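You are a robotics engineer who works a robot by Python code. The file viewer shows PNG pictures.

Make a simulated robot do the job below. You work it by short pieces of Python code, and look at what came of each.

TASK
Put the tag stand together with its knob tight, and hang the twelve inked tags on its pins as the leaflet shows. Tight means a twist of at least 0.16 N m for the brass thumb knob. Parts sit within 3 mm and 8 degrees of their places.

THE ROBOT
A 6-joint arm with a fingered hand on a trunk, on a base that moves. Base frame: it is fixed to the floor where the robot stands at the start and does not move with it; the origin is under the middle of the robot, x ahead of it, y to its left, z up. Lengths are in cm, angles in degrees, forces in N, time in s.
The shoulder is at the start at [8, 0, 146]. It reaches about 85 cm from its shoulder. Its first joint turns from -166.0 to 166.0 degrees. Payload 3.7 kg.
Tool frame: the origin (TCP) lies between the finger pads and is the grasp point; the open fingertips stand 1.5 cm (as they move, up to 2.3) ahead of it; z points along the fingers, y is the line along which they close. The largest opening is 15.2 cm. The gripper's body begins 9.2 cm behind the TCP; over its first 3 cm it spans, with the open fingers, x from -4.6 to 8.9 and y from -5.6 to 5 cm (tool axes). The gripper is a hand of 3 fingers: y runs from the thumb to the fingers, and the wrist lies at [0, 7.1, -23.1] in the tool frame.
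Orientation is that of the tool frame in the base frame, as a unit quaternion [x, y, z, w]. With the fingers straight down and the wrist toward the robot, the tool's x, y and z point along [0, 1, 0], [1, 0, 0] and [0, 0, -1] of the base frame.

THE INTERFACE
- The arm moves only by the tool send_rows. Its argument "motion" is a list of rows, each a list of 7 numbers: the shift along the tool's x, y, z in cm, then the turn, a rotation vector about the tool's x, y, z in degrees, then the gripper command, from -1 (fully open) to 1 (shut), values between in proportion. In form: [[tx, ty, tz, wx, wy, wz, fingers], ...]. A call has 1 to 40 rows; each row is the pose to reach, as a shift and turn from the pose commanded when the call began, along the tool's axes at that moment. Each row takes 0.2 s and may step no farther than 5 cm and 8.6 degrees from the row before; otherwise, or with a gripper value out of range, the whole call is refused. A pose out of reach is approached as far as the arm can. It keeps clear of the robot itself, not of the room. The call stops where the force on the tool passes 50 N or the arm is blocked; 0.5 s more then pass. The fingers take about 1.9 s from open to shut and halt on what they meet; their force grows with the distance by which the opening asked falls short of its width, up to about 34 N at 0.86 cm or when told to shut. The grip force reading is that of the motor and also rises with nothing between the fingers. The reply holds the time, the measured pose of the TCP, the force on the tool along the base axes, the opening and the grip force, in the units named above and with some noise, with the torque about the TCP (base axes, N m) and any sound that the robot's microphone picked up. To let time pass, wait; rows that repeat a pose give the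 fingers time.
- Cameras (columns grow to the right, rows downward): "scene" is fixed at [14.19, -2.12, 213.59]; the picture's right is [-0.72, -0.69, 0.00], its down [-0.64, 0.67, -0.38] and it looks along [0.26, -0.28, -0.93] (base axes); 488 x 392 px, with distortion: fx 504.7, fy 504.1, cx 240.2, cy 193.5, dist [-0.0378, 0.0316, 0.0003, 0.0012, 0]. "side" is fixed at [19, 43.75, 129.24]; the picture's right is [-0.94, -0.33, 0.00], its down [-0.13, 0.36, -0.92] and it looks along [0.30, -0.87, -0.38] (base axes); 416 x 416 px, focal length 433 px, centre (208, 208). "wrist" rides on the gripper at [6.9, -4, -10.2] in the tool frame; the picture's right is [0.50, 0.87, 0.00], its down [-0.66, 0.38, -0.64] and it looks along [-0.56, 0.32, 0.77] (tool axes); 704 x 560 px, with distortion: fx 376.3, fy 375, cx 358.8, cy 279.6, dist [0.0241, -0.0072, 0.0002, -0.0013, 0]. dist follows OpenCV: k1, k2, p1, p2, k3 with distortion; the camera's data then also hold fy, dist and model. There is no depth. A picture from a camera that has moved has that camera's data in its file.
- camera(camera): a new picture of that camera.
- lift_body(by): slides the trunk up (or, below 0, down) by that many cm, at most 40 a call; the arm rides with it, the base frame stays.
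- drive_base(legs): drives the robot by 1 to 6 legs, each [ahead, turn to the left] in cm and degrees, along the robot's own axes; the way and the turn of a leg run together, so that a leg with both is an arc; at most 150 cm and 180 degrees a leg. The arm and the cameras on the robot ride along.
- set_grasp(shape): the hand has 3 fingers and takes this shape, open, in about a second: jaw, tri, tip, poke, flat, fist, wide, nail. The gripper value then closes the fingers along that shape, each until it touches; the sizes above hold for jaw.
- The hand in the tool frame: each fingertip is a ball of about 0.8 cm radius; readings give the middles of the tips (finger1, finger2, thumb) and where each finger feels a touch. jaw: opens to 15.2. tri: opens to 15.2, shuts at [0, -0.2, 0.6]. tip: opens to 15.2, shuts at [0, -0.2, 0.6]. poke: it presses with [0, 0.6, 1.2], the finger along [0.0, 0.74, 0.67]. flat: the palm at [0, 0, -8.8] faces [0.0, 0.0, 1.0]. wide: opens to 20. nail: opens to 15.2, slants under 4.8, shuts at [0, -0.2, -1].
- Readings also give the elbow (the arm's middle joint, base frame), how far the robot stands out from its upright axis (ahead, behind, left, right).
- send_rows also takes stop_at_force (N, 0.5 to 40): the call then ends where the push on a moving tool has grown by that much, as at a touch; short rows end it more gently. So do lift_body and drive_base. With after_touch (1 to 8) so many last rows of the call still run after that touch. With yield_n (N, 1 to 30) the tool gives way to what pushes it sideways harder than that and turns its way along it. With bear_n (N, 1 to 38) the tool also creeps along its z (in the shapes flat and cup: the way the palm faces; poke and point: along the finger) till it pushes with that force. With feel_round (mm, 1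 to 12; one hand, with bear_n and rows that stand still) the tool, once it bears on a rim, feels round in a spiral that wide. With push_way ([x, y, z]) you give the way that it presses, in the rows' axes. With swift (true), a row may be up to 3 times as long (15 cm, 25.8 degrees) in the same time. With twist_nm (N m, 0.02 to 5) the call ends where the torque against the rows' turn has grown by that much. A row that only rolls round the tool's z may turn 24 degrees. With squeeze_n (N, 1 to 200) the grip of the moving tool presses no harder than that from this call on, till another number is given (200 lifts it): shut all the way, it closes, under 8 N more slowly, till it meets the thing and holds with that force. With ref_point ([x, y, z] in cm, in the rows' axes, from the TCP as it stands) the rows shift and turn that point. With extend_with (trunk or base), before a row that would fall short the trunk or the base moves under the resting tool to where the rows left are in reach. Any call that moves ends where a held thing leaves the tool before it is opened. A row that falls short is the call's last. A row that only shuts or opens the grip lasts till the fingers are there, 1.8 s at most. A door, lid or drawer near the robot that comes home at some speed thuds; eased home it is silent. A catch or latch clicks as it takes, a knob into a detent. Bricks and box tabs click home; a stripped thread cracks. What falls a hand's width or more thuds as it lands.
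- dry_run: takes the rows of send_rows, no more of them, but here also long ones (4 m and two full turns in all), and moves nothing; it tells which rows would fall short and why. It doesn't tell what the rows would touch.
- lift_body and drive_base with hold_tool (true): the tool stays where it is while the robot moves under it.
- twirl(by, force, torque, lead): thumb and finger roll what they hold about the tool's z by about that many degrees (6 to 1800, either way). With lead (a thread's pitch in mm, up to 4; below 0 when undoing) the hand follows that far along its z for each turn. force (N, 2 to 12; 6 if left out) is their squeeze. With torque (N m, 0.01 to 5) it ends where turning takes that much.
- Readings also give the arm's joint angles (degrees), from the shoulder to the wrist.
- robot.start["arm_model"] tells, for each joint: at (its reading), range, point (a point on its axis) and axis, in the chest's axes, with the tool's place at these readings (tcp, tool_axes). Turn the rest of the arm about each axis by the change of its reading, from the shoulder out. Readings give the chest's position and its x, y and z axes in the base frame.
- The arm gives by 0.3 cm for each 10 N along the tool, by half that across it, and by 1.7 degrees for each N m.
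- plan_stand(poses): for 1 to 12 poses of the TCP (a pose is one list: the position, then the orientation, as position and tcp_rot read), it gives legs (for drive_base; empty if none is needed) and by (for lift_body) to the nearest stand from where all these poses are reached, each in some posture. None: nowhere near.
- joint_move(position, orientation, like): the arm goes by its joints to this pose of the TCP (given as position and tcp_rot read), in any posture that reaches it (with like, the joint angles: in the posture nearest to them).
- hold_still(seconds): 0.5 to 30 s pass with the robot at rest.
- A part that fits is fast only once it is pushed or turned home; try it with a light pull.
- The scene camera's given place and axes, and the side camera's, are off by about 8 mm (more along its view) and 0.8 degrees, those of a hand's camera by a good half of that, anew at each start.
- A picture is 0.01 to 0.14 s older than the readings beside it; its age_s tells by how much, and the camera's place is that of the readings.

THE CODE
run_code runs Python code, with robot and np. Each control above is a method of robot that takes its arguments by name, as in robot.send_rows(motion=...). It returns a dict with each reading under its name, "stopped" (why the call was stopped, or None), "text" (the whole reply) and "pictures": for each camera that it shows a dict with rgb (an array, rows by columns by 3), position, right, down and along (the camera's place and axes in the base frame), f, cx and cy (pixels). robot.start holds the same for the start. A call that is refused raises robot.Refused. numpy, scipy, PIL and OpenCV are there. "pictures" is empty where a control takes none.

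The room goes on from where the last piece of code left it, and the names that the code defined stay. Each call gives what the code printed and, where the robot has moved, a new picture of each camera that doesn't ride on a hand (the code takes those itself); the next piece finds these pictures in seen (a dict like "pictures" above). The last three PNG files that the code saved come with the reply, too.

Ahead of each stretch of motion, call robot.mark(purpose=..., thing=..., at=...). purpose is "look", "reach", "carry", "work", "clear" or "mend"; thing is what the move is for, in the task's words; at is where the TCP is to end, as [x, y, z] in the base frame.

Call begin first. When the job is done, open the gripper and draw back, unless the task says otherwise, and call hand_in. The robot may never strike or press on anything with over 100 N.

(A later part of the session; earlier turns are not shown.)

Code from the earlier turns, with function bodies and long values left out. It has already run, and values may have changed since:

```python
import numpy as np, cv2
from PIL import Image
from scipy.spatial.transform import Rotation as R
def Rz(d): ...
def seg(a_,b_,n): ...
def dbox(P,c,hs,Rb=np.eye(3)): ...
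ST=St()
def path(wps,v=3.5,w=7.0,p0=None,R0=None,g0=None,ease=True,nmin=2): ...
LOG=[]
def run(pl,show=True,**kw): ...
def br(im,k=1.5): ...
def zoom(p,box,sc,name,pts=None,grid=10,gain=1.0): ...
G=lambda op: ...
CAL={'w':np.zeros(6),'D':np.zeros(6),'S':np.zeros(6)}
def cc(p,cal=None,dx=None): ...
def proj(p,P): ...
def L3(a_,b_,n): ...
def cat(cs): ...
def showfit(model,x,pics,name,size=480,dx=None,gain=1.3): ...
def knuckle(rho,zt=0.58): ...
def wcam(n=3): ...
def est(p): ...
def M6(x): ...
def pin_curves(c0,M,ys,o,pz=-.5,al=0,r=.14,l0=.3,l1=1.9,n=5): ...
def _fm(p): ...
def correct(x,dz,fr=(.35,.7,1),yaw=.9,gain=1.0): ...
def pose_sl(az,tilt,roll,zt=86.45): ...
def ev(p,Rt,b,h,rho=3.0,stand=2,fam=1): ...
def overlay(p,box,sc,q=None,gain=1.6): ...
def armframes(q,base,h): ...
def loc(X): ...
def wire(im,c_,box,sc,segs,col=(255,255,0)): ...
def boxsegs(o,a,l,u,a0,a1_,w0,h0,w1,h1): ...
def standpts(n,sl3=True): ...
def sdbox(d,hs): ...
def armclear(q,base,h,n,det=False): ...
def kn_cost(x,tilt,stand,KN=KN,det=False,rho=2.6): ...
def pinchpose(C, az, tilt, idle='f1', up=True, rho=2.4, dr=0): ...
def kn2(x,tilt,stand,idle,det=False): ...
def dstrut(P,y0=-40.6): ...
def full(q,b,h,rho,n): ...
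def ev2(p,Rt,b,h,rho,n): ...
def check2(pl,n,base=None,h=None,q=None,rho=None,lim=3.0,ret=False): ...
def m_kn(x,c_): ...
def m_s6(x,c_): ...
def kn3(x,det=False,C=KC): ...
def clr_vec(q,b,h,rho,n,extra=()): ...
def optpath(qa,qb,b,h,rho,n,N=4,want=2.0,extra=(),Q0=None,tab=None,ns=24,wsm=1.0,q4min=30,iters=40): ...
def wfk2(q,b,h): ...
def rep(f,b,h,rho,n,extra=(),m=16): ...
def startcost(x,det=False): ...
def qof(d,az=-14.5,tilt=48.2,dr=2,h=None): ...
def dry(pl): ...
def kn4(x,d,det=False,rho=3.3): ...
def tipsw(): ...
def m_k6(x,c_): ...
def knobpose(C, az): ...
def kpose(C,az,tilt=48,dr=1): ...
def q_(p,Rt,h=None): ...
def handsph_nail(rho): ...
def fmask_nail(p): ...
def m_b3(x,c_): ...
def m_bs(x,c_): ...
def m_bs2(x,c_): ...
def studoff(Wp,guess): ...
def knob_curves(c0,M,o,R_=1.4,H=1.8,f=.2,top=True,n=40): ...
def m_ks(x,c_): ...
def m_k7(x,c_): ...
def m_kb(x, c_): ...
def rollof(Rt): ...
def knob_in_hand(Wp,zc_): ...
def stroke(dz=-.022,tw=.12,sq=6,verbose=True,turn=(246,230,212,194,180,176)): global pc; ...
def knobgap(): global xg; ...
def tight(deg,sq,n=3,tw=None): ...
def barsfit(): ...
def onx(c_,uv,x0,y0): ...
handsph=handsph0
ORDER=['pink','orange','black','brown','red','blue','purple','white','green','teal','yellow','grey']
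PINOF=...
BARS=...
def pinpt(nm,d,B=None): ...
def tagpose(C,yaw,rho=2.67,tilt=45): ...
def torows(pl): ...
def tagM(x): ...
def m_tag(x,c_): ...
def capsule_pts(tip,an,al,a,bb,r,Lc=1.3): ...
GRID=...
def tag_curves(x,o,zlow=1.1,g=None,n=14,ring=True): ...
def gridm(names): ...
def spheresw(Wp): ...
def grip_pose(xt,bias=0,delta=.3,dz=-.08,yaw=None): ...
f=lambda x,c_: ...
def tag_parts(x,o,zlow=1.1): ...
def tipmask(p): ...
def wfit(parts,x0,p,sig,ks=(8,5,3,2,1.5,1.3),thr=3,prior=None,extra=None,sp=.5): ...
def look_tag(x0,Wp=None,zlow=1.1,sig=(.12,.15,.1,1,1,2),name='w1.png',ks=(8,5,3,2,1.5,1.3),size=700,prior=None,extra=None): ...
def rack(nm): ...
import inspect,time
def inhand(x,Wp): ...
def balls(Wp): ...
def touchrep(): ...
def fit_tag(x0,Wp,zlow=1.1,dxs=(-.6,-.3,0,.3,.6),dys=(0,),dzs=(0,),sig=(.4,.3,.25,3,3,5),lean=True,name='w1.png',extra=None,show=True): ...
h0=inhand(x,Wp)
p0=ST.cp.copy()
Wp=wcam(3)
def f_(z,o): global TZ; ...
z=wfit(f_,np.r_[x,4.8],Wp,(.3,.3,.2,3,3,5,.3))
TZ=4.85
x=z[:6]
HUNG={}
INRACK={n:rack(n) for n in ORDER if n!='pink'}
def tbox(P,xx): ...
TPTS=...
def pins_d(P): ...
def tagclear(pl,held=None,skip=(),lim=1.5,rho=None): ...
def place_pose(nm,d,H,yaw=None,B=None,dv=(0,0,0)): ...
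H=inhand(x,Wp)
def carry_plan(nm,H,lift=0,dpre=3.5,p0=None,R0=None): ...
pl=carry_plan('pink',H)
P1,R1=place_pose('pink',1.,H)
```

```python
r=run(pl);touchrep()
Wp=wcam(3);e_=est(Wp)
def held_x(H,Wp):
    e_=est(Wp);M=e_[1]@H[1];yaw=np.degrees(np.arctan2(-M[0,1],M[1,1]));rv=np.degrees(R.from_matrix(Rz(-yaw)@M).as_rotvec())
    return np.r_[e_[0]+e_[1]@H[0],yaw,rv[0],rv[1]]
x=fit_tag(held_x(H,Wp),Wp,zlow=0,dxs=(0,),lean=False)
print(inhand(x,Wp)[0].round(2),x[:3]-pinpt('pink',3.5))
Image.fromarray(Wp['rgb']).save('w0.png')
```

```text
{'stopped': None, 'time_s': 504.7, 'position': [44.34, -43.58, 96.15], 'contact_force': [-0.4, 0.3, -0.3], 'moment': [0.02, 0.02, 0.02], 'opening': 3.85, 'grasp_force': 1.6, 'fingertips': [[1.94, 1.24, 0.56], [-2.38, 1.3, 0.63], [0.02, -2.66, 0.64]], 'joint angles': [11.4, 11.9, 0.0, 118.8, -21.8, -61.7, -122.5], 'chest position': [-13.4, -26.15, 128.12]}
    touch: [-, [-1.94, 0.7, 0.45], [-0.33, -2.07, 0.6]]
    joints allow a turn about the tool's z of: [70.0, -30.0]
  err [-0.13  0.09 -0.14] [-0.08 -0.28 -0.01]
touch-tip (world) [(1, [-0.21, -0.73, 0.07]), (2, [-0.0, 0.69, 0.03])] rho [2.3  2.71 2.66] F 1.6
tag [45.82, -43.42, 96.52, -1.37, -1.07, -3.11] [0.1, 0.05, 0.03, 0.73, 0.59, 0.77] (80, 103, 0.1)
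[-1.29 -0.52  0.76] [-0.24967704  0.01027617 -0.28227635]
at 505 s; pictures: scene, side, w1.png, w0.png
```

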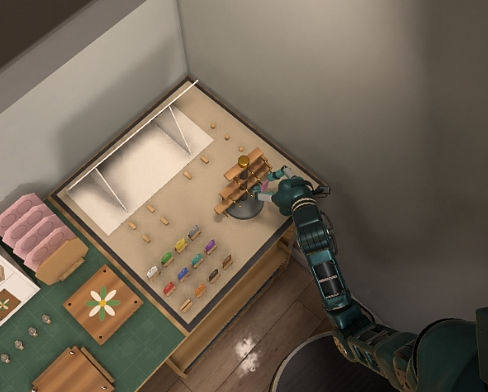

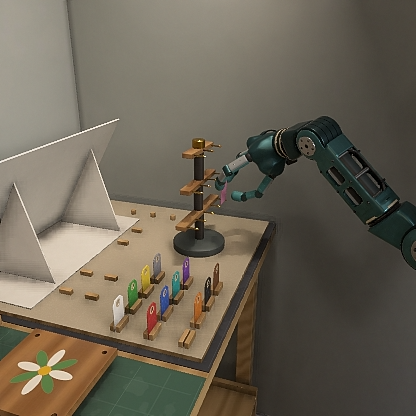

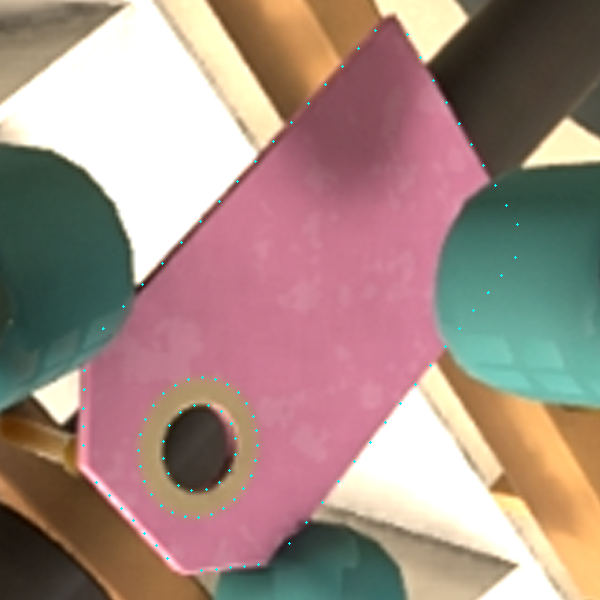

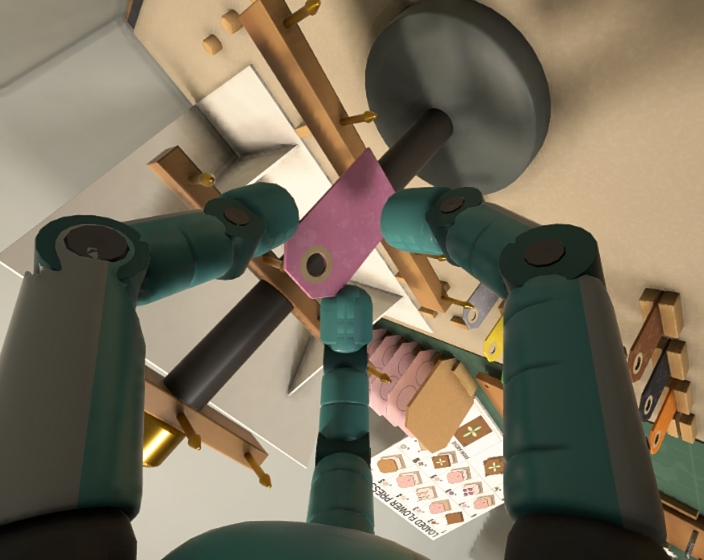

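```python
def handmask(p,grow=.12):
    c_=cc(p);e_=est(p);m=tipmask(p).astype(np.uint8).copy()
    for tip,an in zip(p['tips'],(30,150,270)):
        rho=np.hypot(*tip[:2]);kn=knuckle(rho);d=np.array([np.cos(np.radians(an)),np.sin(np.radians(an)),0]);f=lambda x:d*x[0]+[0,0,x[1]]
        for cpt in list(seg(f([3.6,-6.5]),f(kn),10))+list(seg(f(kn),f([rho+.3,.4]),16)):
            X=e_[0]+e_[1]@cpt;dd=(X-c_['position'])@np.array(c_['along'])
            if dd<2: continue
            u=proj(c_,X[None])[0];rr=np.linalg.norm(X-c_['position'])
            if np.abs(u).max()<3000: cv2.circle(m,(int(u[0]),int(u[1])),int((1.15+grow)*376/dd),1,-1)
    return m>0
def tagpoly(xx):
    pts=np.array([[0,1.6,-4.85],[0,1.6,.2],[0,.8,1],[0,-.8,1],[0,-1.6,.2],[0,-1.6,-4.85]])
    return np.array(xx[:3])+pts@tagM(xx).T
def tagsmask(p,tags,grow=4):
    c_=cc(p);m=np.zeros(p['rgb'].shape[:2],np.uint8)
    for xx in tags:
        P=tagpoly(xx)
        if ((P-c_['position'])@np.array(c_['along'])).min()<1: continue
        u=proj(c_,P)
        if np.abs(u).max()<3000: cv2.fillConvexPoly(m,u.round().astype(np.int32),1)
    return cv2.dilate(m,np.ones((2*grow+1,)*2,np.uint8))>0
def bars_of(s): return [np.r_[BARS[k][:3]+s[:3],BARS[k][3]+s[3+k],0,0] for k in range(3)]
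def stand_parts(s,o):
    cs=[];w=[]
    for k,b in enumerate(bars_of(s)):
        n=5-k;Lb=2.4+4.4*(n-1);ys=(np.arange(n)-(n-1)/2)*4.4;c0=b[:3];M=M6(b);nl=int(Lb*2.5)
        f=lambda a:c0+M@np.array(a,float);hw=1.095;above=o[2]>c0[2];below=o[2]<c0[2]-1
        c=[L3(f([-hw,-Lb/2+.2,0]),f([-hw,Lb/2-.2,0]),nl),L3(f([-hw,-Lb/2+.2,-1]),f([-hw,Lb/2-.2,-1]),nl)];ww=[.5 if above else 1]*nl+[.5 if below else 1]*nl
        zb=0 if above else -1
        if above or below:
            c.append(L3(f([hw,-Lb/2+.2,zb]),f([hw,Lb/2-.2,zb]),nl));ww+=[1]*nl
            for sg in(-1,1): c.append(L3(f([-hw+.2,sg*Lb/2,zb]),f([hw-.2,sg*Lb/2,zb]),6));ww+=[1]*6
        for sg in(-1,1): c.append(L3(f([-hw,sg*Lb/2,-.15]),f([-hw,sg*Lb/2,-.85]),3));ww+=[1]*3
        pc=pin_curves(c0,M,ys,o,-.5,0,.16,.3,1.7,7);c+=pc;ww+=[1]*(7*len(pc))
        cs+=c;w+=ww
    P,T=cat(cs);return P,T,np.array(w,float)
def fit_stand(Wp,tags,s0=np.zeros(6),name='w2.png',sig=(.3,.3,.3,1,1,1),ks=(8,5,3,2,1.5,1.3)):
    p=dict(Wp);p['tmask']=handmask(Wp)|tagsmask(Wp,tags)
    s=wfit(stand_parts,s0,p,sig,ks);print('stand',s.round(2).tolist(),wfit.sd.round(2).tolist(),wfit.q)
    if name:
        c_=cc(p);u=proj(c_,stand_parts(s,c_['position'])[0]);sc=2;im=cv2.resize(br(p['rgb'],1.2),None,fx=sc,fy=sc,interpolation=cv2.INTER_CUBIC);Hh,Ww=p['tmask'].shape
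        for v in u:
            if 0<v[0]<Ww-1 and 0<v[1]<Hh-1 and not p['tmask'][int(v[1]),int(v[0])]: cv2.circle(im,tuple(int(round(t*16)) for t in ((v+.5)*sc-.5)),16,(0,255,255),-1,shift=4)
        Image.fromarray(im[:,160:1150]).save(name)
    return s
s=fit_stand(Wp,[x])
def rel(nm,x,s):
    B=bars_of(s)[PINOF[nm][0]];v=M6(B).T@(x[:3]-pinpt(nm,0,B));print(nm,'d %.2f  lateral %.2f  up %.2f  yaw %.1f'%(-v[0],v[1],v[2],x[3]-B[3]));return v
rel('pink',x,s)
```

```text
stand [0.44, 0.19, 0.08, 0.04, 0.99, -1.55] [0.02, 0.01, 0.01, 0.09, 0.29, 0.63] (220, 573, 0.21)
pink d 4.23  lateral -0.11  up -0.36  yaw -0.6
at 505 s; pictures: w2.png
```

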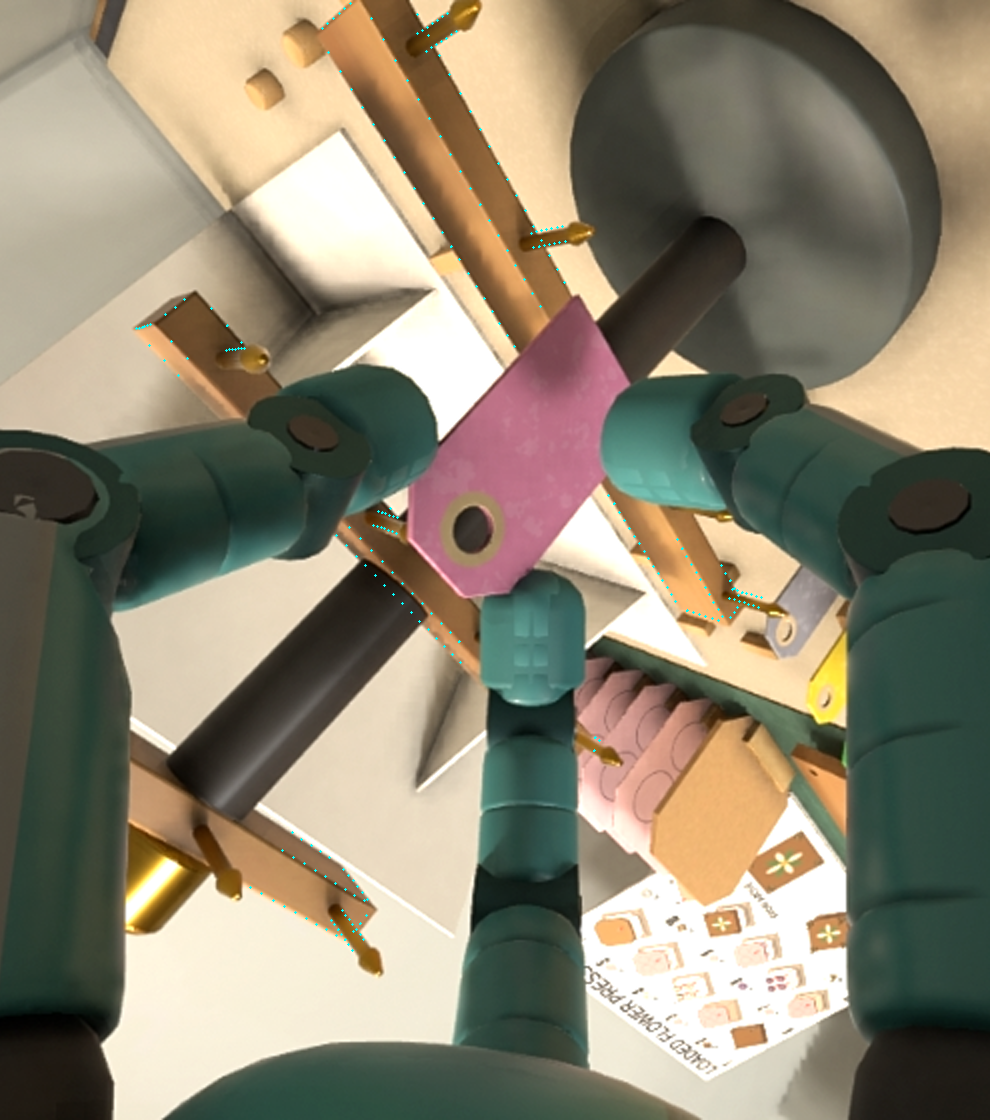

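```python
def bars_of(s):
    s=np.r_[s,np.zeros(8-len(s))]
    return [np.r_[BARS[k][:3]+s[:3]+[0,0,(s[6],0,s[7])[k]],BARS[k][3]+s[3+k],0,0] for k in range(3)]
SG=(.3,.3,.3,1,1,1,.2,.2)
s=fit_stand(Wp,[x],np.r_[s,0,0],sig=SG,name=None);rel('pink',x,s)
c_=cc(Wp);ims=[]
for nm in ['teal','green','brown','pink','blue','grey','black','red']:
    B=bars_of(s)[PINOF[nm][0]];u=proj(c_,np.array([pinpt(nm,d,B) for d in (0,1,2,2.65)]));m=u.mean(0).astype(int)
    ims.append(zoom(Wp,(max(m[0]-24,0),max(m[1]-24,0),max(m[0]-24,0)+48,max(m[1]-24,0)+48),8,None,pts=u,grid=0,gain=1.4))
Image.fromarray(np.vstack([np.hstack(ims[:4]),np.hstack(ims[4:])])).save('w2.png')
```

```text
stand [0.23, 0.19, 0.14, 0.02, 0.94, -1.83, 0.08, -0.09] [0.02, 0.01, 0.01, 0.08, 0.29, 0.41, 0.01, 0.01] (241, 573, 0.2)
pink d 4.01  lateral -0.11  up -0.42  yaw -0.5
at 505 s; pictures: w2.png
```

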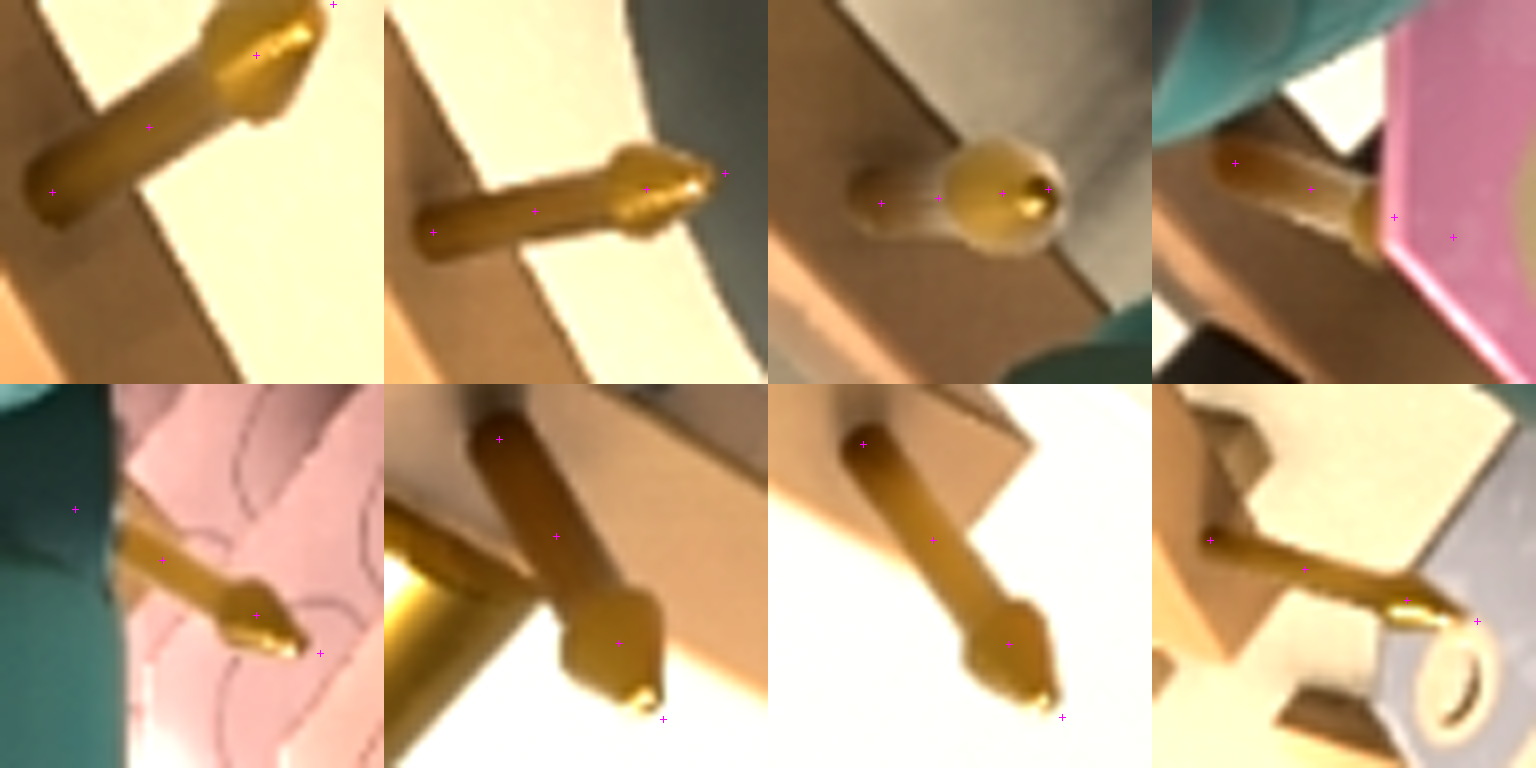

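```python
def step_to(nm,v,d,lat=0,up=0,s_=None):
    B=bars_of(s if s_ is None else s_)[PINOF[nm][0]]
    return M6(B)@(np.array([-d,lat,up])-v)
v=np.array([-4.1,-.11,-.39]);dl=step_to('pink',v,3.05);p0=ST.cp.copy()
pl=[(p0+dl*[a,b,b],ST.cR,ST.g) for a,b in ((.25,.4),(.65,.85),(1,1))]
r=run(pl);touchrep()
def look_pin(nm,H,s0,name='w2.png',tname=None):
    Wp=wcam(3);x=fit_tag(held_x(H,Wp),Wp,zlow=0,dxs=(0,),lean=False,name=tname,sig=(.15,.15,.15,1.5,1.5,3))
    s=fit_stand(Wp,[x]+list(HUNG.values()),s0,sig=(.15,.2,.2,.5,.5,.5,.05,.05),name=name);v=rel(nm,x,s)
    return Wp,x,s,v
H=inhand(x,Wp)
Wp,x,s,v=look_pin('pink',H,s,name=None);print(inhand(x,Wp)[0].round(2))
def zoompin(nm,Wp,x,s,name='w1.png',hw=55):
    c_=cc(Wp);B=bars_of(s)[PINOF[nm][0]];u=proj(c_,np.array([pinpt(nm,d,B) for d in (0,1,1.95,2.52)]+[x[:3]]));m=u[-1].astype(int)
    return zoom(Wp,(m[0]-hw-10,m[1]-hw,m[0]+hw-10,m[1]+hw),7,name,pts=u,grid=0,gain=1.3)
zoompin('pink',Wp,x,s);
```

```text
{'stopped': None, 'time_s': 505.7, 'position': [45.53, -43.49, 96.5], 'contact_force': [0.6, 1.1, -0.3], 'moment': [0.0, -0.02, -0.01], 'opening': 3.85, 'grasp_force': 2.1, 'fingertips': [[1.94, 1.24, 0.56], [-2.38, 1.3, 0.63], [0.02, -2.66, 0.64]], 'joint angles': [10.7, 13.9, 0.0, 116.9, -22.6, -61.9, -121.9], 'chest position': [-13.39, -26.15, 128.12]}
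    touch: [-, [-1.98, 0.68, 0.45], [-0.47, -2.08, 0.64]]
    joints allow a turn about the tool's z of: [70.0, -30.0]
  err [ 0.01  0.09 -0.18] [-0.08 -0.28 -0.01]
touch-tip (world) [(1, [-0.18, -0.73, 0.1]), (2, [0.12, 0.74, 0.09])] rho [2.3  2.71 2.66] F 2.1
tag [47.08, -43.28, 97.01, -2.55, -1.68, -2.0] [0.08, 0.04, 0.03, 0.71, 0.57, 0.65] (79, 103, 0.17)
stand [0.36, 0.29, 0.16, 0.13, 0.94, -1.61, 0.07, -0.08] [0.02, 0.01, 0.01, 0.08, 0.18, 0.35, 0.01, 0.01] (220, 573, 0.24)
pink d 2.89  lateral -0.05  up 0.05  yaw -1.7
[-1.34 -0.54  0.7 ]
at 506 s; pictures: scene, side, w1.png
```

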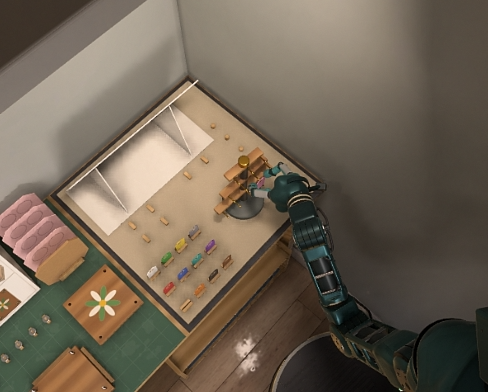

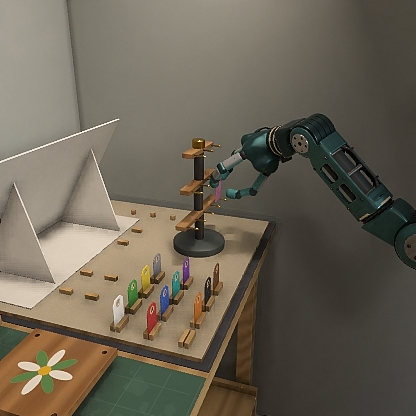

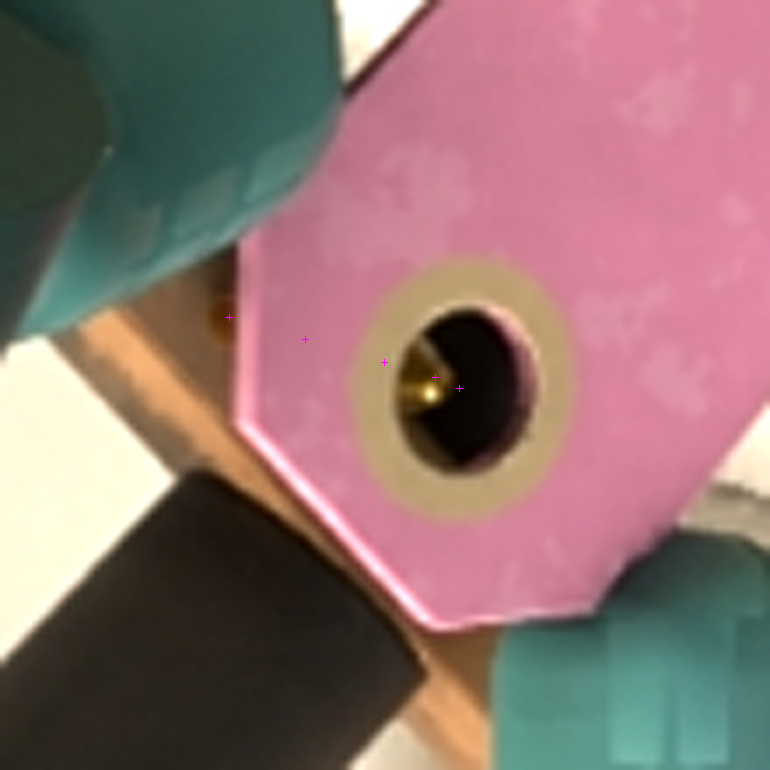

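```python
dl=step_to('pink',v,1.5,lat=-.01,up=.02);p0=ST.cp.copy();H=inhand(x,Wp)
pl=[(p0+dl*[a,b,b],ST.cR,ST.g) for a,b in ((.2,.25),(.45,.5),(.75,.8),(1,1))]
r=run(pl);touchrep()
Wp,x,s,v=look_pin('pink',H,s,name=None);print(inhand(x,Wp)[0].round(2));zoompin('pink',Wp,x,s);
```

```text
{'stopped': None, 'time_s': 507.0, 'position': [47.02, -43.65, 96.55], 'contact_force': [0.6, -0.1, -1.2], 'moment': [0.03, 0.01, 0.0], 'opening': 3.83, 'grasp_force': 2.5, 'fingertips': [[1.94, 1.24, 0.56], [-2.3, 1.29, 0.51], [0.02, -2.66, 0.64]], 'joint angles': [10.1, 16.0, 0.0, 113.8, -23.4, -61.2, -121.1], 'chest position': [-13.4, -26.15, 128.12]}
    touch: [-, [-1.87, 0.74, 0.53], [-0.31, -2.04, 0.63]]
    joints allow a turn about the tool's z of: [80.0, -30.0]
  err [ 0.11 -0.09 -0.1 ] [-0.08 -0.28 -0.01]
touch-tip (world) [(1, [-0.08, -0.69, -0.08]), (2, [-0.0, 0.7, -0.01])] rho [2.3  2.64 2.66] F 2.5
tag [48.44, -43.17, 97.09, -2.02, -0.88, -1.92] [0.11, 0.06, 0.04, 0.89, 0.85, 0.85] (42, 103, 0.42)
stand [0.26, 0.24, 0.13, 0.21, 0.9, -1.82, 0.07, -0.08] [0.02, 0.01, 0.01, 0.09, 0.17, 0.39, 0.01, 0.01] (223, 573, 0.23)
pink d 1.43  lateral 0.13  up 0.17  yaw -1.1
[-1.46 -0.3   0.63]
at 507 s; pictures: scene, side, w1.png
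```

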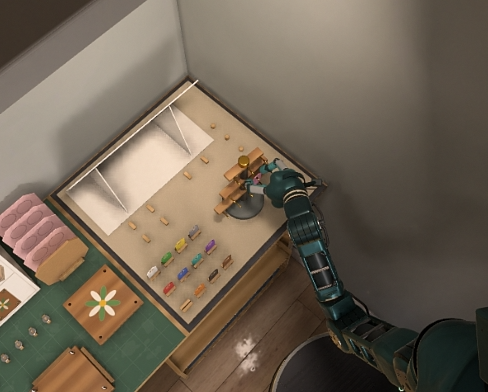

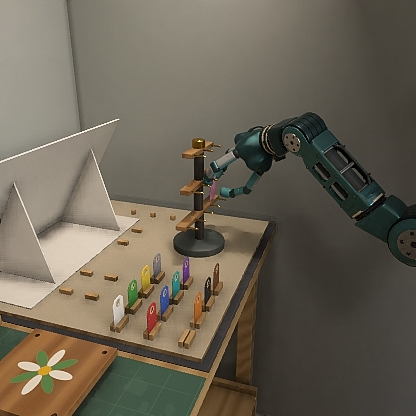

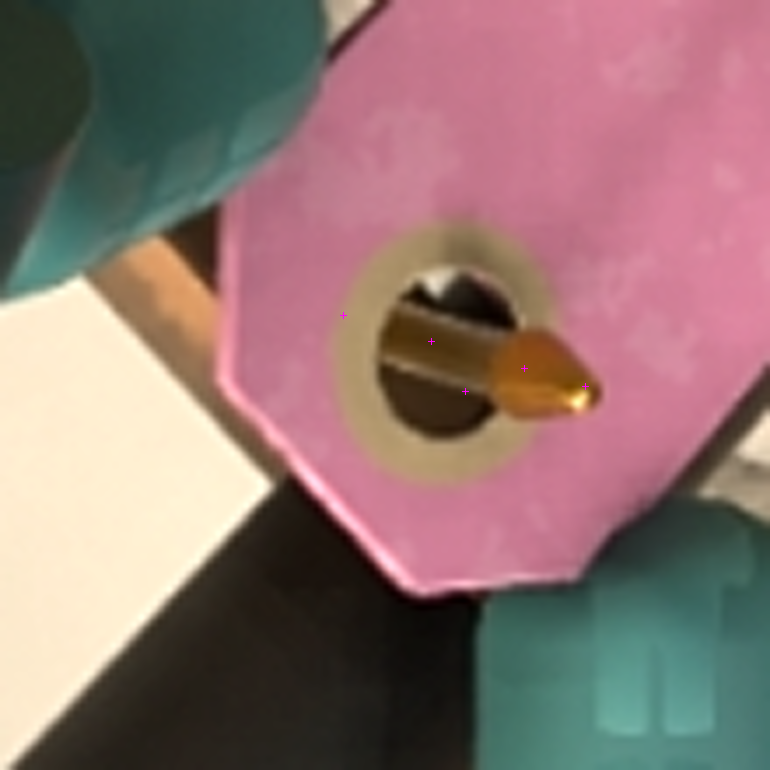

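```python
def camM(Wp):
    c_=cc(Wp);return c_['position'],np.array([c_['right'],c_['down'],c_['along']])
def incam(x,Wp):
    o,M=camM(Wp);return M@(np.array(x[:3])-o),M@tagM(x)
def fromcam(Hc,Wp):
    o,Mc=camM(Wp);M=Mc.T@Hc[1];yaw=np.degrees(np.arctan2(-M[0,1],M[1,1]));rv=np.degrees(R.from_matrix(Rz(-yaw)@M).as_rotvec())
    return np.r_[o+Mc.T@Hc[0],yaw,rv[0],rv[1]]
xp=fit_tag([47.08,-43.28,97.01,-2.55,-1.68,-2.0],LOG[-2],zlow=0,dxs=(0,),lean=False,name=None);Hc=incam(xp,LOG[-2])
x=fromcam(Hc,Wp);v=rel('pink',x,s)
def look_pin(nm,Hc,s0,name=None,tname=None,refit=True):
    Wp=wcam(3);x=fromcam(Hc,Wp)
    if refit:
        x1=wfit(lambda x,o:tag_parts(x,o,0),x,Wp,(.06,.06,.06,1,1,2),(3,2,1.5,1.3));print('  tag moved in hand',(x1-x).round(2).tolist(),wfit.q);x=x1
        if tname: showfit(lambda x,c_:tag_parts(x,c_['position'],0)[:2],x,[Wp],tname,500)
    s=fit_stand(Wp,[x]+list(HUNG.values()),s0,sig=(.15,.2,.2,.5,.5,.5,.05,.05),name=name);v=rel(nm,x,s)
    return Wp,x,s,v
dl=step_to('pink',v,1.17,lat=-.03,up=-.18);print(dl);p0=ST.cp.copy()
r=run([(p0+dl*a,ST.cR,ST.g) for a in (.5,1)]);touchrep()
Wp,x,s,v=look_pin('pink',Hc,s);zoompin('pink',Wp,x,s);
```

```text
tag [47.04, -43.29, 97.02, -2.96, -1.54, -2.19] [0.11, 0.06, 0.04, 0.78, 0.66, 0.82] (79, 103, 0.16)
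pink d 1.47  lateral -0.14  up 0.14  yaw -2.1
[ 0.30659417  0.1093515  -0.3172838 ]
{'stopped': None, 'time_s': 507.9, 'position': [47.37, -43.29, 96.22], 'contact_force': [0.4, 0.6, -0.1], 'moment': [-0.01, 0.03, 0.03], 'opening': 3.66, 'grasp_force': 2.2, 'fingertips': [[1.94, 1.24, 0.56], [-2.37, 1.25, 0.63], [0.02, -2.66, 0.64]], 'joint angles': [9.8, 16.0, 0.0, 112.9, -23.9, -60.5, -120.4], 'chest position': [-13.42, -26.15, 128.12]}
    touch: [-, [-1.89, 0.71, 0.54], [-0.39, -2.08, 0.7]]
    joints allow a turn about the tool's z of: [80.0, -30.0]
  err [ 0.16  0.16 -0.11] [-0.2  -0.39  0.07]
touch-tip (world) [(1, [-0.19, -0.7, -0.04]), (2, [0.11, 0.7, 0.0])] rho [2.3  2.68 2.66] F 2.2
  tag moved in hand [0.01, 0.02, -0.02, 1.59, 1.24, -1.0] (74, 103, 0.3)
stand [0.39, 0.3, 0.2, 0.35, 1.14, -1.91, 0.06, -0.08] [0.02, 0.01, 0.01, 0.09, 0.16, 0.39, 0.01, 0.01] (226, 573, 0.16)
pink d 1.23  lateral 0.00  up -0.18  yaw -0.8
at 508 s; pictures: scene, side, w1.png
```

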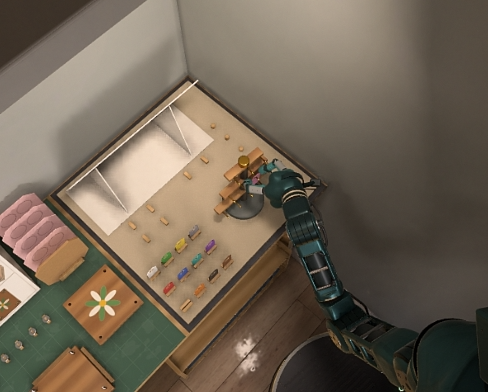

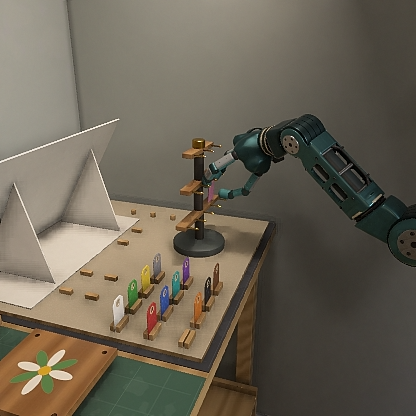

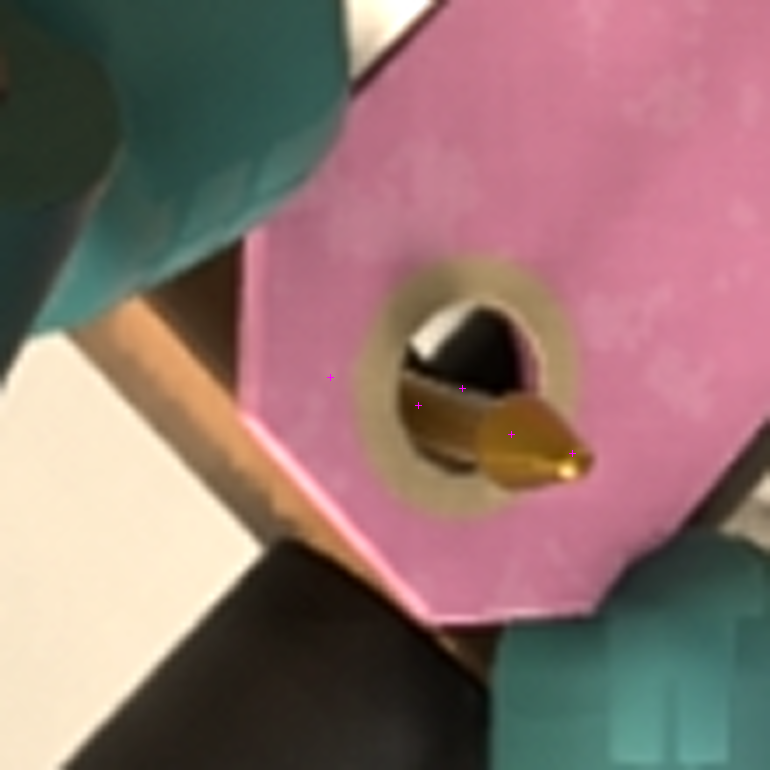

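```python
p0=ST.cp.copy();ax=M6(bars_of(s)[1])@[1,0,0];g=G(4.35)
robot.mark(purpose='clear',thing='pink tag',at=(p0-ax*2.6).round(1).tolist())
pl=[(p0,ST.cR,G(3.9)),(p0,ST.cR,g),(p0-ax*.05,ST.cR,g),(p0-ax*.5,ST.cR,g),(p0-ax*1.5,ST.cR,g),(p0-ax*2.6,ST.cR,g)]
r=run(pl)
def look_hung(nm,s0,d0=1.1,name='w1.png',Wp=None,others=True):
    Wp=wcam(3) if Wp is None else Wp
    tg=lambda n,d,s_:np.r_[pinpt(n,d,bars_of(s_)[PINOF[n][0]])+[0,0,-.28],bars_of(s_)[PINOF[n][0]][3],0,0]
    s=fit_stand(Wp,[tg(nm,d0,s0)]+[v for k,v in HUNG.items() if k!=nm],s0,sig=(.15,.2,.2,.5,.5,.5,.05,.05),name=None)
    B=bars_of(s)[PINOF[nm][0]]
    def ex(x):
        v=M6(B).T@(x[:3]-pinpt(nm,0,B));return np.r_[v[1]/.06,(v[2]+.28)/.06]
    p=dict(Wp);p['tmask']=handmask(Wp,0)
    x=fit_tag(tg(nm,d0,s),p,zlow=0,dxs=(-.4,-.2,0,.2,.4),lean=False,sig=(.3,.2,.2,6,3,3),extra=ex,name=name);v=rel(nm,x,s)
    return Wp,x,s,v
Wp,x,s,v=look_hung('pink',s,1.2);Image.fromarray(Wp['rgb']).save('w0.png')
```

```text
{'stopped': None, 'time_s': 509.9, 'position': [44.61, -43.54, 96.34], 'contact_force': [-0.4, 0.2, -0.4], 'moment': [0.01, 0.03, 0.01], 'opening': 4.38, 'grasp_force': 0.0, 'fingertips': [[2.62, 1.56, 0.67], [-2.58, 1.49, 0.62], [-0.01, -3.03, 0.57]], 'joint angles': [11.2, 12.2, 0.0, 118.7, -22.1, -61.9, -122.3], 'chest position': [-13.43, -26.15, 128.12]}
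    joints allow a turn about the tool's z of: [70.0, -30.0]
  err [-0.   -0.12  0.01] [-0.2  -0.39  0.07]
stand [0.34, 0.26, 0.16, 0.29, 1.22, -2.13, 0.07, -0.08] [0.02, 0.01, 0.01, 0.07, 0.24, 0.39, 0.01, 0.01] (260, 573, 0.19)
tag [48.79, -43.25, 96.71, -1.94, -1.31, -0.92] [0.07, 0.03, 0.02, 0.78, 0.36, 0.56] (89, 103, 0.12)
pink d 1.17  lateral 0.05  up -0.25  yaw -1.4
at 510 s; pictures: scene, side, w1.png, w0.png
```

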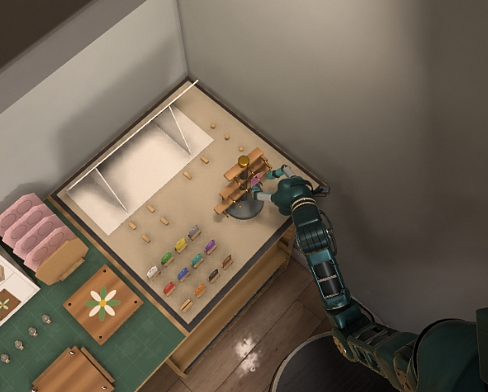

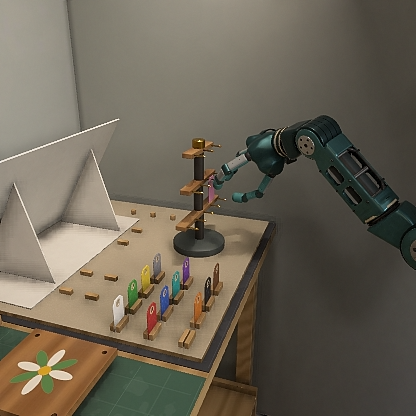

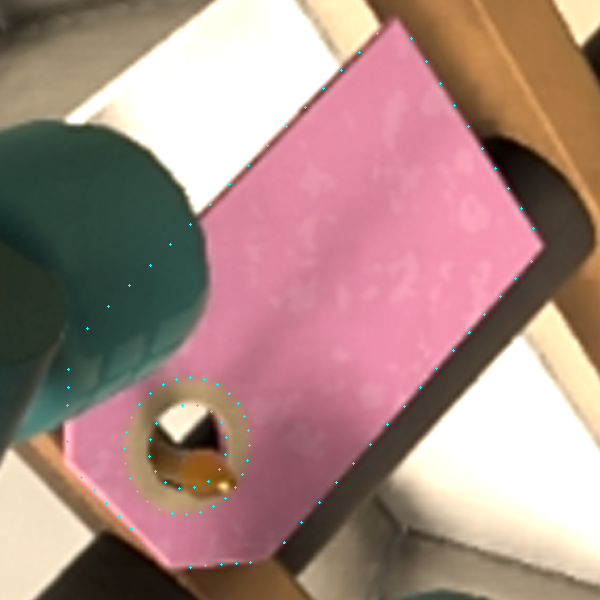

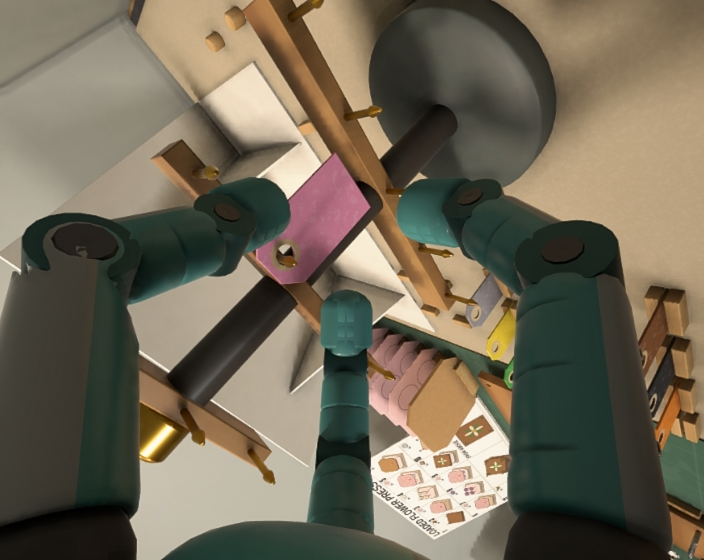

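```python
BIAS=np.array([.18,.21,0]);CAL_OLD={k:np.array(v).copy() for k,v in CAL.items()};BARS_OLD=[b.copy() for b in BARS]
Mw=np.array([Wp['right'],Wp['down'],Wp['along']]);CAL['w']=np.array(CAL['w'],float);CAL['w'][:3]-=Mw@BIAS
BARS=[b-np.r_[BIAS,0,0,0] for b in bars_of(np.array([.34,.26,.16,.25,1.1,-1.9,.07,-.08]))];print(np.round(BARS,2))
for p in LOG: p.pop('tmask',None)
def rack(nm): return np.r_[np.array([40.77,-9.1,85.9])+Rz(.8)@[GRID[nm][0]*6.2,-GRID[nm][1]*5.2,0],.8,0,0]
INRACK={n:rack(n) for n in ORDER if n!='pink'}
Wp,x,s,v=look_hung('pink',np.zeros(8),1.2,Wp=Wp,name=None);HUNG['pink']=x
ORDER=['pink','orange','black','brown','red','purple','blue','teal','grey','white','green','yellow']
H0=(np.array([-1.15,-.665,.6]),tagpose([0,0,0],0)[1].T)
def hungx(n,d): return np.r_[pinpt(n,d)+[0,0,-.28],BARS[PINOF[n][0]][3],0,0]
def nbrs(nm,hung):
    k,i=PINOF[nm];return [(n,i-PINOF[n][1]) for n in hung if PINOF[n][0]==k and abs(PINOF[n][1]-i)==1]   # +1: neighbour on +y side
Hs=dict(HUNG);IR=dict(INRACK)
for nm in ORDER[1:]:
    nb=nbrs(nm,HUNG);sg=sum(b for a,b in nb);d=1.8 if nb else 1.15;INRACK.pop(nm)
    P,Rt=place_pose(nm,d,H0,yaw=BARS[PINOF[nm][0]][3]+11*sg,dv=(0,0,-.2));print('==',nm,nb)
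    check2([(P,Rt,G(4.3))],3,lim=1.5);tagclear([(P,Rt,G(4.3))],lim=.8)
    if nb:
        P,Rt=tagpose(pinpt(nm,1.0+.88)+[0,0,-.28],BARS[PINOF[nm][0]][3],rho=1.5);tagclear([(P,Rt,G(1.4))],lim=.8)
    HUNG[nm]=hungx(nm,1.0 if nb else 1.15)
HUNG=Hs;INRACK=IR
```

```text
[[ 50.86 -41.35  90.27  -2.25   0.     0.  ]
 [ 50.9  -41.33  97.46  -0.7    0.     0.  ]
 [ 50.9  -41.34 104.68  -4.9    0.     0.  ]]
stand [-0.01, -0.0, -0.0, 0.03, 0.12, -0.25, 0.01, -0.0] [0.02, 0.01, 0.01, 0.07, 0.23, 0.39, 0.01, 0.01] (260, 573, 0.17)
tag [48.61, -43.46, 96.71, -1.93, -1.31, -0.92] [0.07, 0.03, 0.02, 0.78, 0.36, 0.56] (87, 103, 0.11)
pink d 1.16  lateral 0.05  up -0.25  yaw -1.4
== orange []
1 rows; qmin [  -1.   10.    0.  105.  -40.  -54. -102.] qmax [  -1.   10.    0.  105.  -40.  -54. -102.] end [  -1.   10.    0.  105.  -40.  -54. -102.] 
   {'post': (1.2, 48, 0), 'bars': (-0.8, 39, 0)}
{'hand-hpink': (0.75, 30, 0), 'hand-pins': (0.29, 22, 0)}
== black []
1 rows; qmin [  -3.   23.    0.  121.  -36.  -79. -118.] qmax [  -3.   23.    0.  121.  -36.  -79. -118.] end [  -3.   23.    0.  121.  -36.  -79. -118.] 
   {'post': (1.2, 48, 0), 'bars': (-1.0, 48, 0)}
{'hand-pins': (0.29, 31, 0)}
== brown [('pink', 1)]
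1 rows; qmin [  24.   19.    0.  108.    5.  -56. -144.] qmax [  24.   19.    0.  108.    5.  -56. -144.] end [  24.   19.    0.  108.    5.  -56. -144.] 
   {'bars': (-0.9, 39, 0)}
{'hand-hpink': (0.07, 23, 0), 'hand-pins': (0.47, 22, 0)}
{'hand-hpink': (0.33, 22, 0), 'hand-pins': (0.18, 32, 0)}
== red [('orange', -1)]
1 rows; qmin [-14.  12.   0. 102. -58. -70. -85.] qmax [-14.  12.   0. 102. -58. -70. -85.] end [-14.  12.   0. 102. -58. -70. -85.] 
   {'bars': (-0.8, 48, 0)}
{'hand-horange': (0.11, 32, 0), 'hand-pins': (0.47, 31, 0)}
{'hand-horange': (0.35, 31, 0), 'hand-pins': (0.18, 32, 0)}
== purple [('pink', -1)]
1 rows; qmin [  -3.   16.    0.  114.  -45.  -71. -105.] qmax [  -3.   16.    0.  114.  -45.  -71. -105.] end [  -3.   16.    0.  114.  -45.  -71. -105.] 
   {'bars': (-0.9, 39, 0)}
{'hand-hpink': (0.11, 32, 0), 'hand-hblack': (0.3, 22, 0), 'hand-pins': (0.26, 22, 0)}
{'hand-hpink': (0.32, 31, 0), 'hand-pins': (0.18, 32, 0)}
== blue [('purple', -1)]
1 rows; qmin [ -10.   16.    0.  113.  -50.  -75. -101.] qmax [ -10.   16.    0.  113.  -50.  -75. -101.] end [ -10.   16.    0.  113.  -50.  -75. -101.] 
   {'bars': (-0.9, 48, 0)}
{'hand-hpurple': (0.25, 32, 0), 'hand-pins': (0.47, 31, 0)}
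{'hand-hpurple': (0.48, 31, 0), 'hand-pins': (0.18, 32, 0)}
== teal []
1 rows; qmin [  19.   15.    0.   98.  -18.  -43. -123.] qmax [  19.   15.    0.   98.  -18.  -43. -123.] end [  19.   15.    0.   98.  -18.  -43. -123.] 
   {'bars': (-0.8, 39, 0)}
{'hand-hpink': (0.61, 21, 0), 'hand-hbrown': (0.22, 22, 0), 'hand-pins': (0.29, 22, 0)}
== grey [('black', 1)]
1 rows; qmin [  11.   23.    0.  122.  -12.  -74. -132.] qmax [  11.   23.    0.  122.  -12.  -74. -132.] end [  11.   23.    0.  122.  -12.  -74. -132.] 
   {'bars': (-1.0, 39, 0)}
{'hand-hblack': (0.11, 23, 0), 'hand-pins': (0.26, 31, 0)}
{'hand-hblack': (0.35, 22, 0), 'hand-pins': (0.18, 32, 0)}
== white [('grey', 1)]
1 rows; qmin [  18.   24.    0.  119.   -6.  -72. -136.] qmax [  18.   24.    0.  119.   -6.  -72. -136.] end [  18.   24.    0.  119.   -6.  -72. -136.] 
   {'bars': (-1.0, 39, 0)}
{'hand-hgrey': (0.25, 23, 0), 'hand-pins': (0.47, 22, 0)}
{'hand-hgrey': (0.48, 22, 0), 'hand-pins': (0.18, 32, 0)}
== green [('teal', -1)]
1 rows; qmin [  7.  12.   0. 102. -43. -55. -99.] qmax [  7.  12.   0. 102. -43. -55. -99.] end [  7.  12.   0. 102. -43. -55. -99.] 
   {'post': (1.2, 38, 0), 'bars': (-0.8, 39, 0)}
{'hand-hpink': (0.11, 21, 0), 'hand-hpurple': (0.49, 21, 0), 'hand-hteal': (0.11, 32, 0), 'hand-pins': (0.26, 22, 0)}
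{'hand-hpink': (0.76, 22, 0), 'hand-hteal': (0.35, 31, 0), 'hand-pins': (0.18, 32, 0)}
== yellow [('orange', 1), ('green', -1)]
1 rows; qmin [   6.   10.    0.  105.  -33.  -50. -109.] qmax [   6.   10.    0.  105.  -33.  -50. -109.] end [   6.   10.    0.  105.  -33.  -50. -109.] 
   {'bars': (-0.8, 39, 0)}
{'hand-hpink': (0.59, 31, 0), 'hand-horange': (-0.36, 23, 0), 'hand-hpurple': (0.51, 22, 0), 'hand-hgreen': (-0.22, 32, 0), 'hand-pins': (0.29, 22, 0)}
{'hand-hpink': (0.76, 31, 0), 'hand-horange': (0.35, 22, 0), 'hand-hpurple': (0.72, 22, 0), 'hand-hgreen': (0.48, 31, 0), 'hand-pins': (0.18, 32, 0)}
at 510 s; pictures: none, as the robot has not moved
```

```python
ORDER=['pink','orange','black','brown','red','purple','blue','teal','grey','white','yellow','green']
GO=G(4.3)
def pick_pose(xt,dz=-.15,yaw=.8): return tagpose(np.array(xt[:3])+[np.tan(np.radians(xt[5]))*dz,0,dz],yaw,rho=2.69)
def reach_plan(nm,hpre=1.7,back=0):
    Pg,Rg=pick_pose(INRACK[nm]);p0=ST.cp;R0=ST.cR
    ztr=Pg[2]+(4.2 if GRID[nm][0]==0 else 7.0)
    wps=[]
    if back: wps.append((p0-Rz(np.degrees(np.arctan2(R0[1,2],R0[0,2])))@[back,0,0],R0,GO));p0=wps[0][0]
    A=np.array([min(p0[0]-.8,max(Pg[0],41.5)),p0[1]+3.0,max(p0[2],min(ztr,p0[2]+1.5))])
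    wps.append((A,None,GO))
    if Pg[0]>44.5: wps.append((np.array([44.0,max(-29.,A[1]+1.5),max(ztr+.7,(A[2]+ztr)/2)]),Rg,GO))
    wps+=[(np.array([Pg[0],Pg[1]-.4,ztr]),Rg,GO),(Pg+[0,0,hpre],Rg,GO)]
    return path(wps,v=2.8),Pg
pl,Pg=reach_plan('orange');print(np.array([a[0] for a in pl]).round(1).tolist())
ok=check2(pl,3,lim=1.5);w=tagclear(pl)
if ok and min(v[0] for v in w.values())>0.05:
    robot.mark(purpose='reach',thing='orange tag',at=Pg.round(1).tolist())
    r=run(pl)
    Wp=wcam(3);x=fit_tag(INRACK['orange'],Wp,zlow=1.3,dxs=(-.25,0,.25),sig=(.2,.2,.15,1.5,1,3));print(balls(Wp)-x[:3])
```

```text
[[43.8, -42.8, 96.3], [42.1, -41.4, 96.3], [41.3, -39.2, 96.3], [40.9, -36.5, 96.1], [40.5, -33.5, 95.8], [40.2, -30.2, 95.4], [40.0, -26.8, 94.7], [39.8, -23.6, 94.0], [39.6, -20.6, 93.1], [39.6, -18.0, 92.1], [39.5, -16.1, 90.9], [39.5, -14.8, 89.7], [39.5, -14.4, 88.0], [39.5, -14.3, 86.9]]
14 rows; qmin [ -42.    3.    0.  107.  -65.  -82. -122.] qmax [ 10.  11.   0. 129. -23. -63. -77.] end [-42.   5.   0. 107. -65. -80. -77.] 
   {'tags': (-0.5, 39, 13), 'bars': (0.8, 39, 0)}
{'hand-rorange': (0.26, 23, 13), 'hand-rblack': (0.33, 32, 13), 'hand-pins': (1.18, 23, 0)}
{'stopped': None, 'time_s': 513.2, 'position': [39.59, -14.47, 86.97], 'contact_force': [0.4, -0.8, -0.2], 'moment': [0.04, 0.0, -0.02], 'opening': 4.38, 'grasp_force': 0.0, 'fingertips': [[2.62, 1.56, 0.67], [-2.58, 1.49, 0.62], [-0.01, -3.03, 0.57]], 'joint angles': [-41.5, 4.6, 0.0, 106.8, -65.6, -79.8, -76.6], 'chest position': [-13.42, -26.15, 128.12]}
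    joints allow a turn about the tool's z of: [60.0, -70.0]
  err [ 0.12 -0.15  0.05] [-0.13 -0.15 -0.07]
tag [40.77, -14.34, 85.93, 0.81, -0.1, -1.1] [0.08, 0.05, 0.04, 0.86, 0.64, 0.99] (88, 93, 0.1)
[[-2.96534632 -0.07860319 -1.69587594]
 [ 0.17326155  2.5045084   1.54820716]
 [ 0.22226284 -2.69456206  1.61937775]]
at 513 s; pictures: scene, side, w1.png
```

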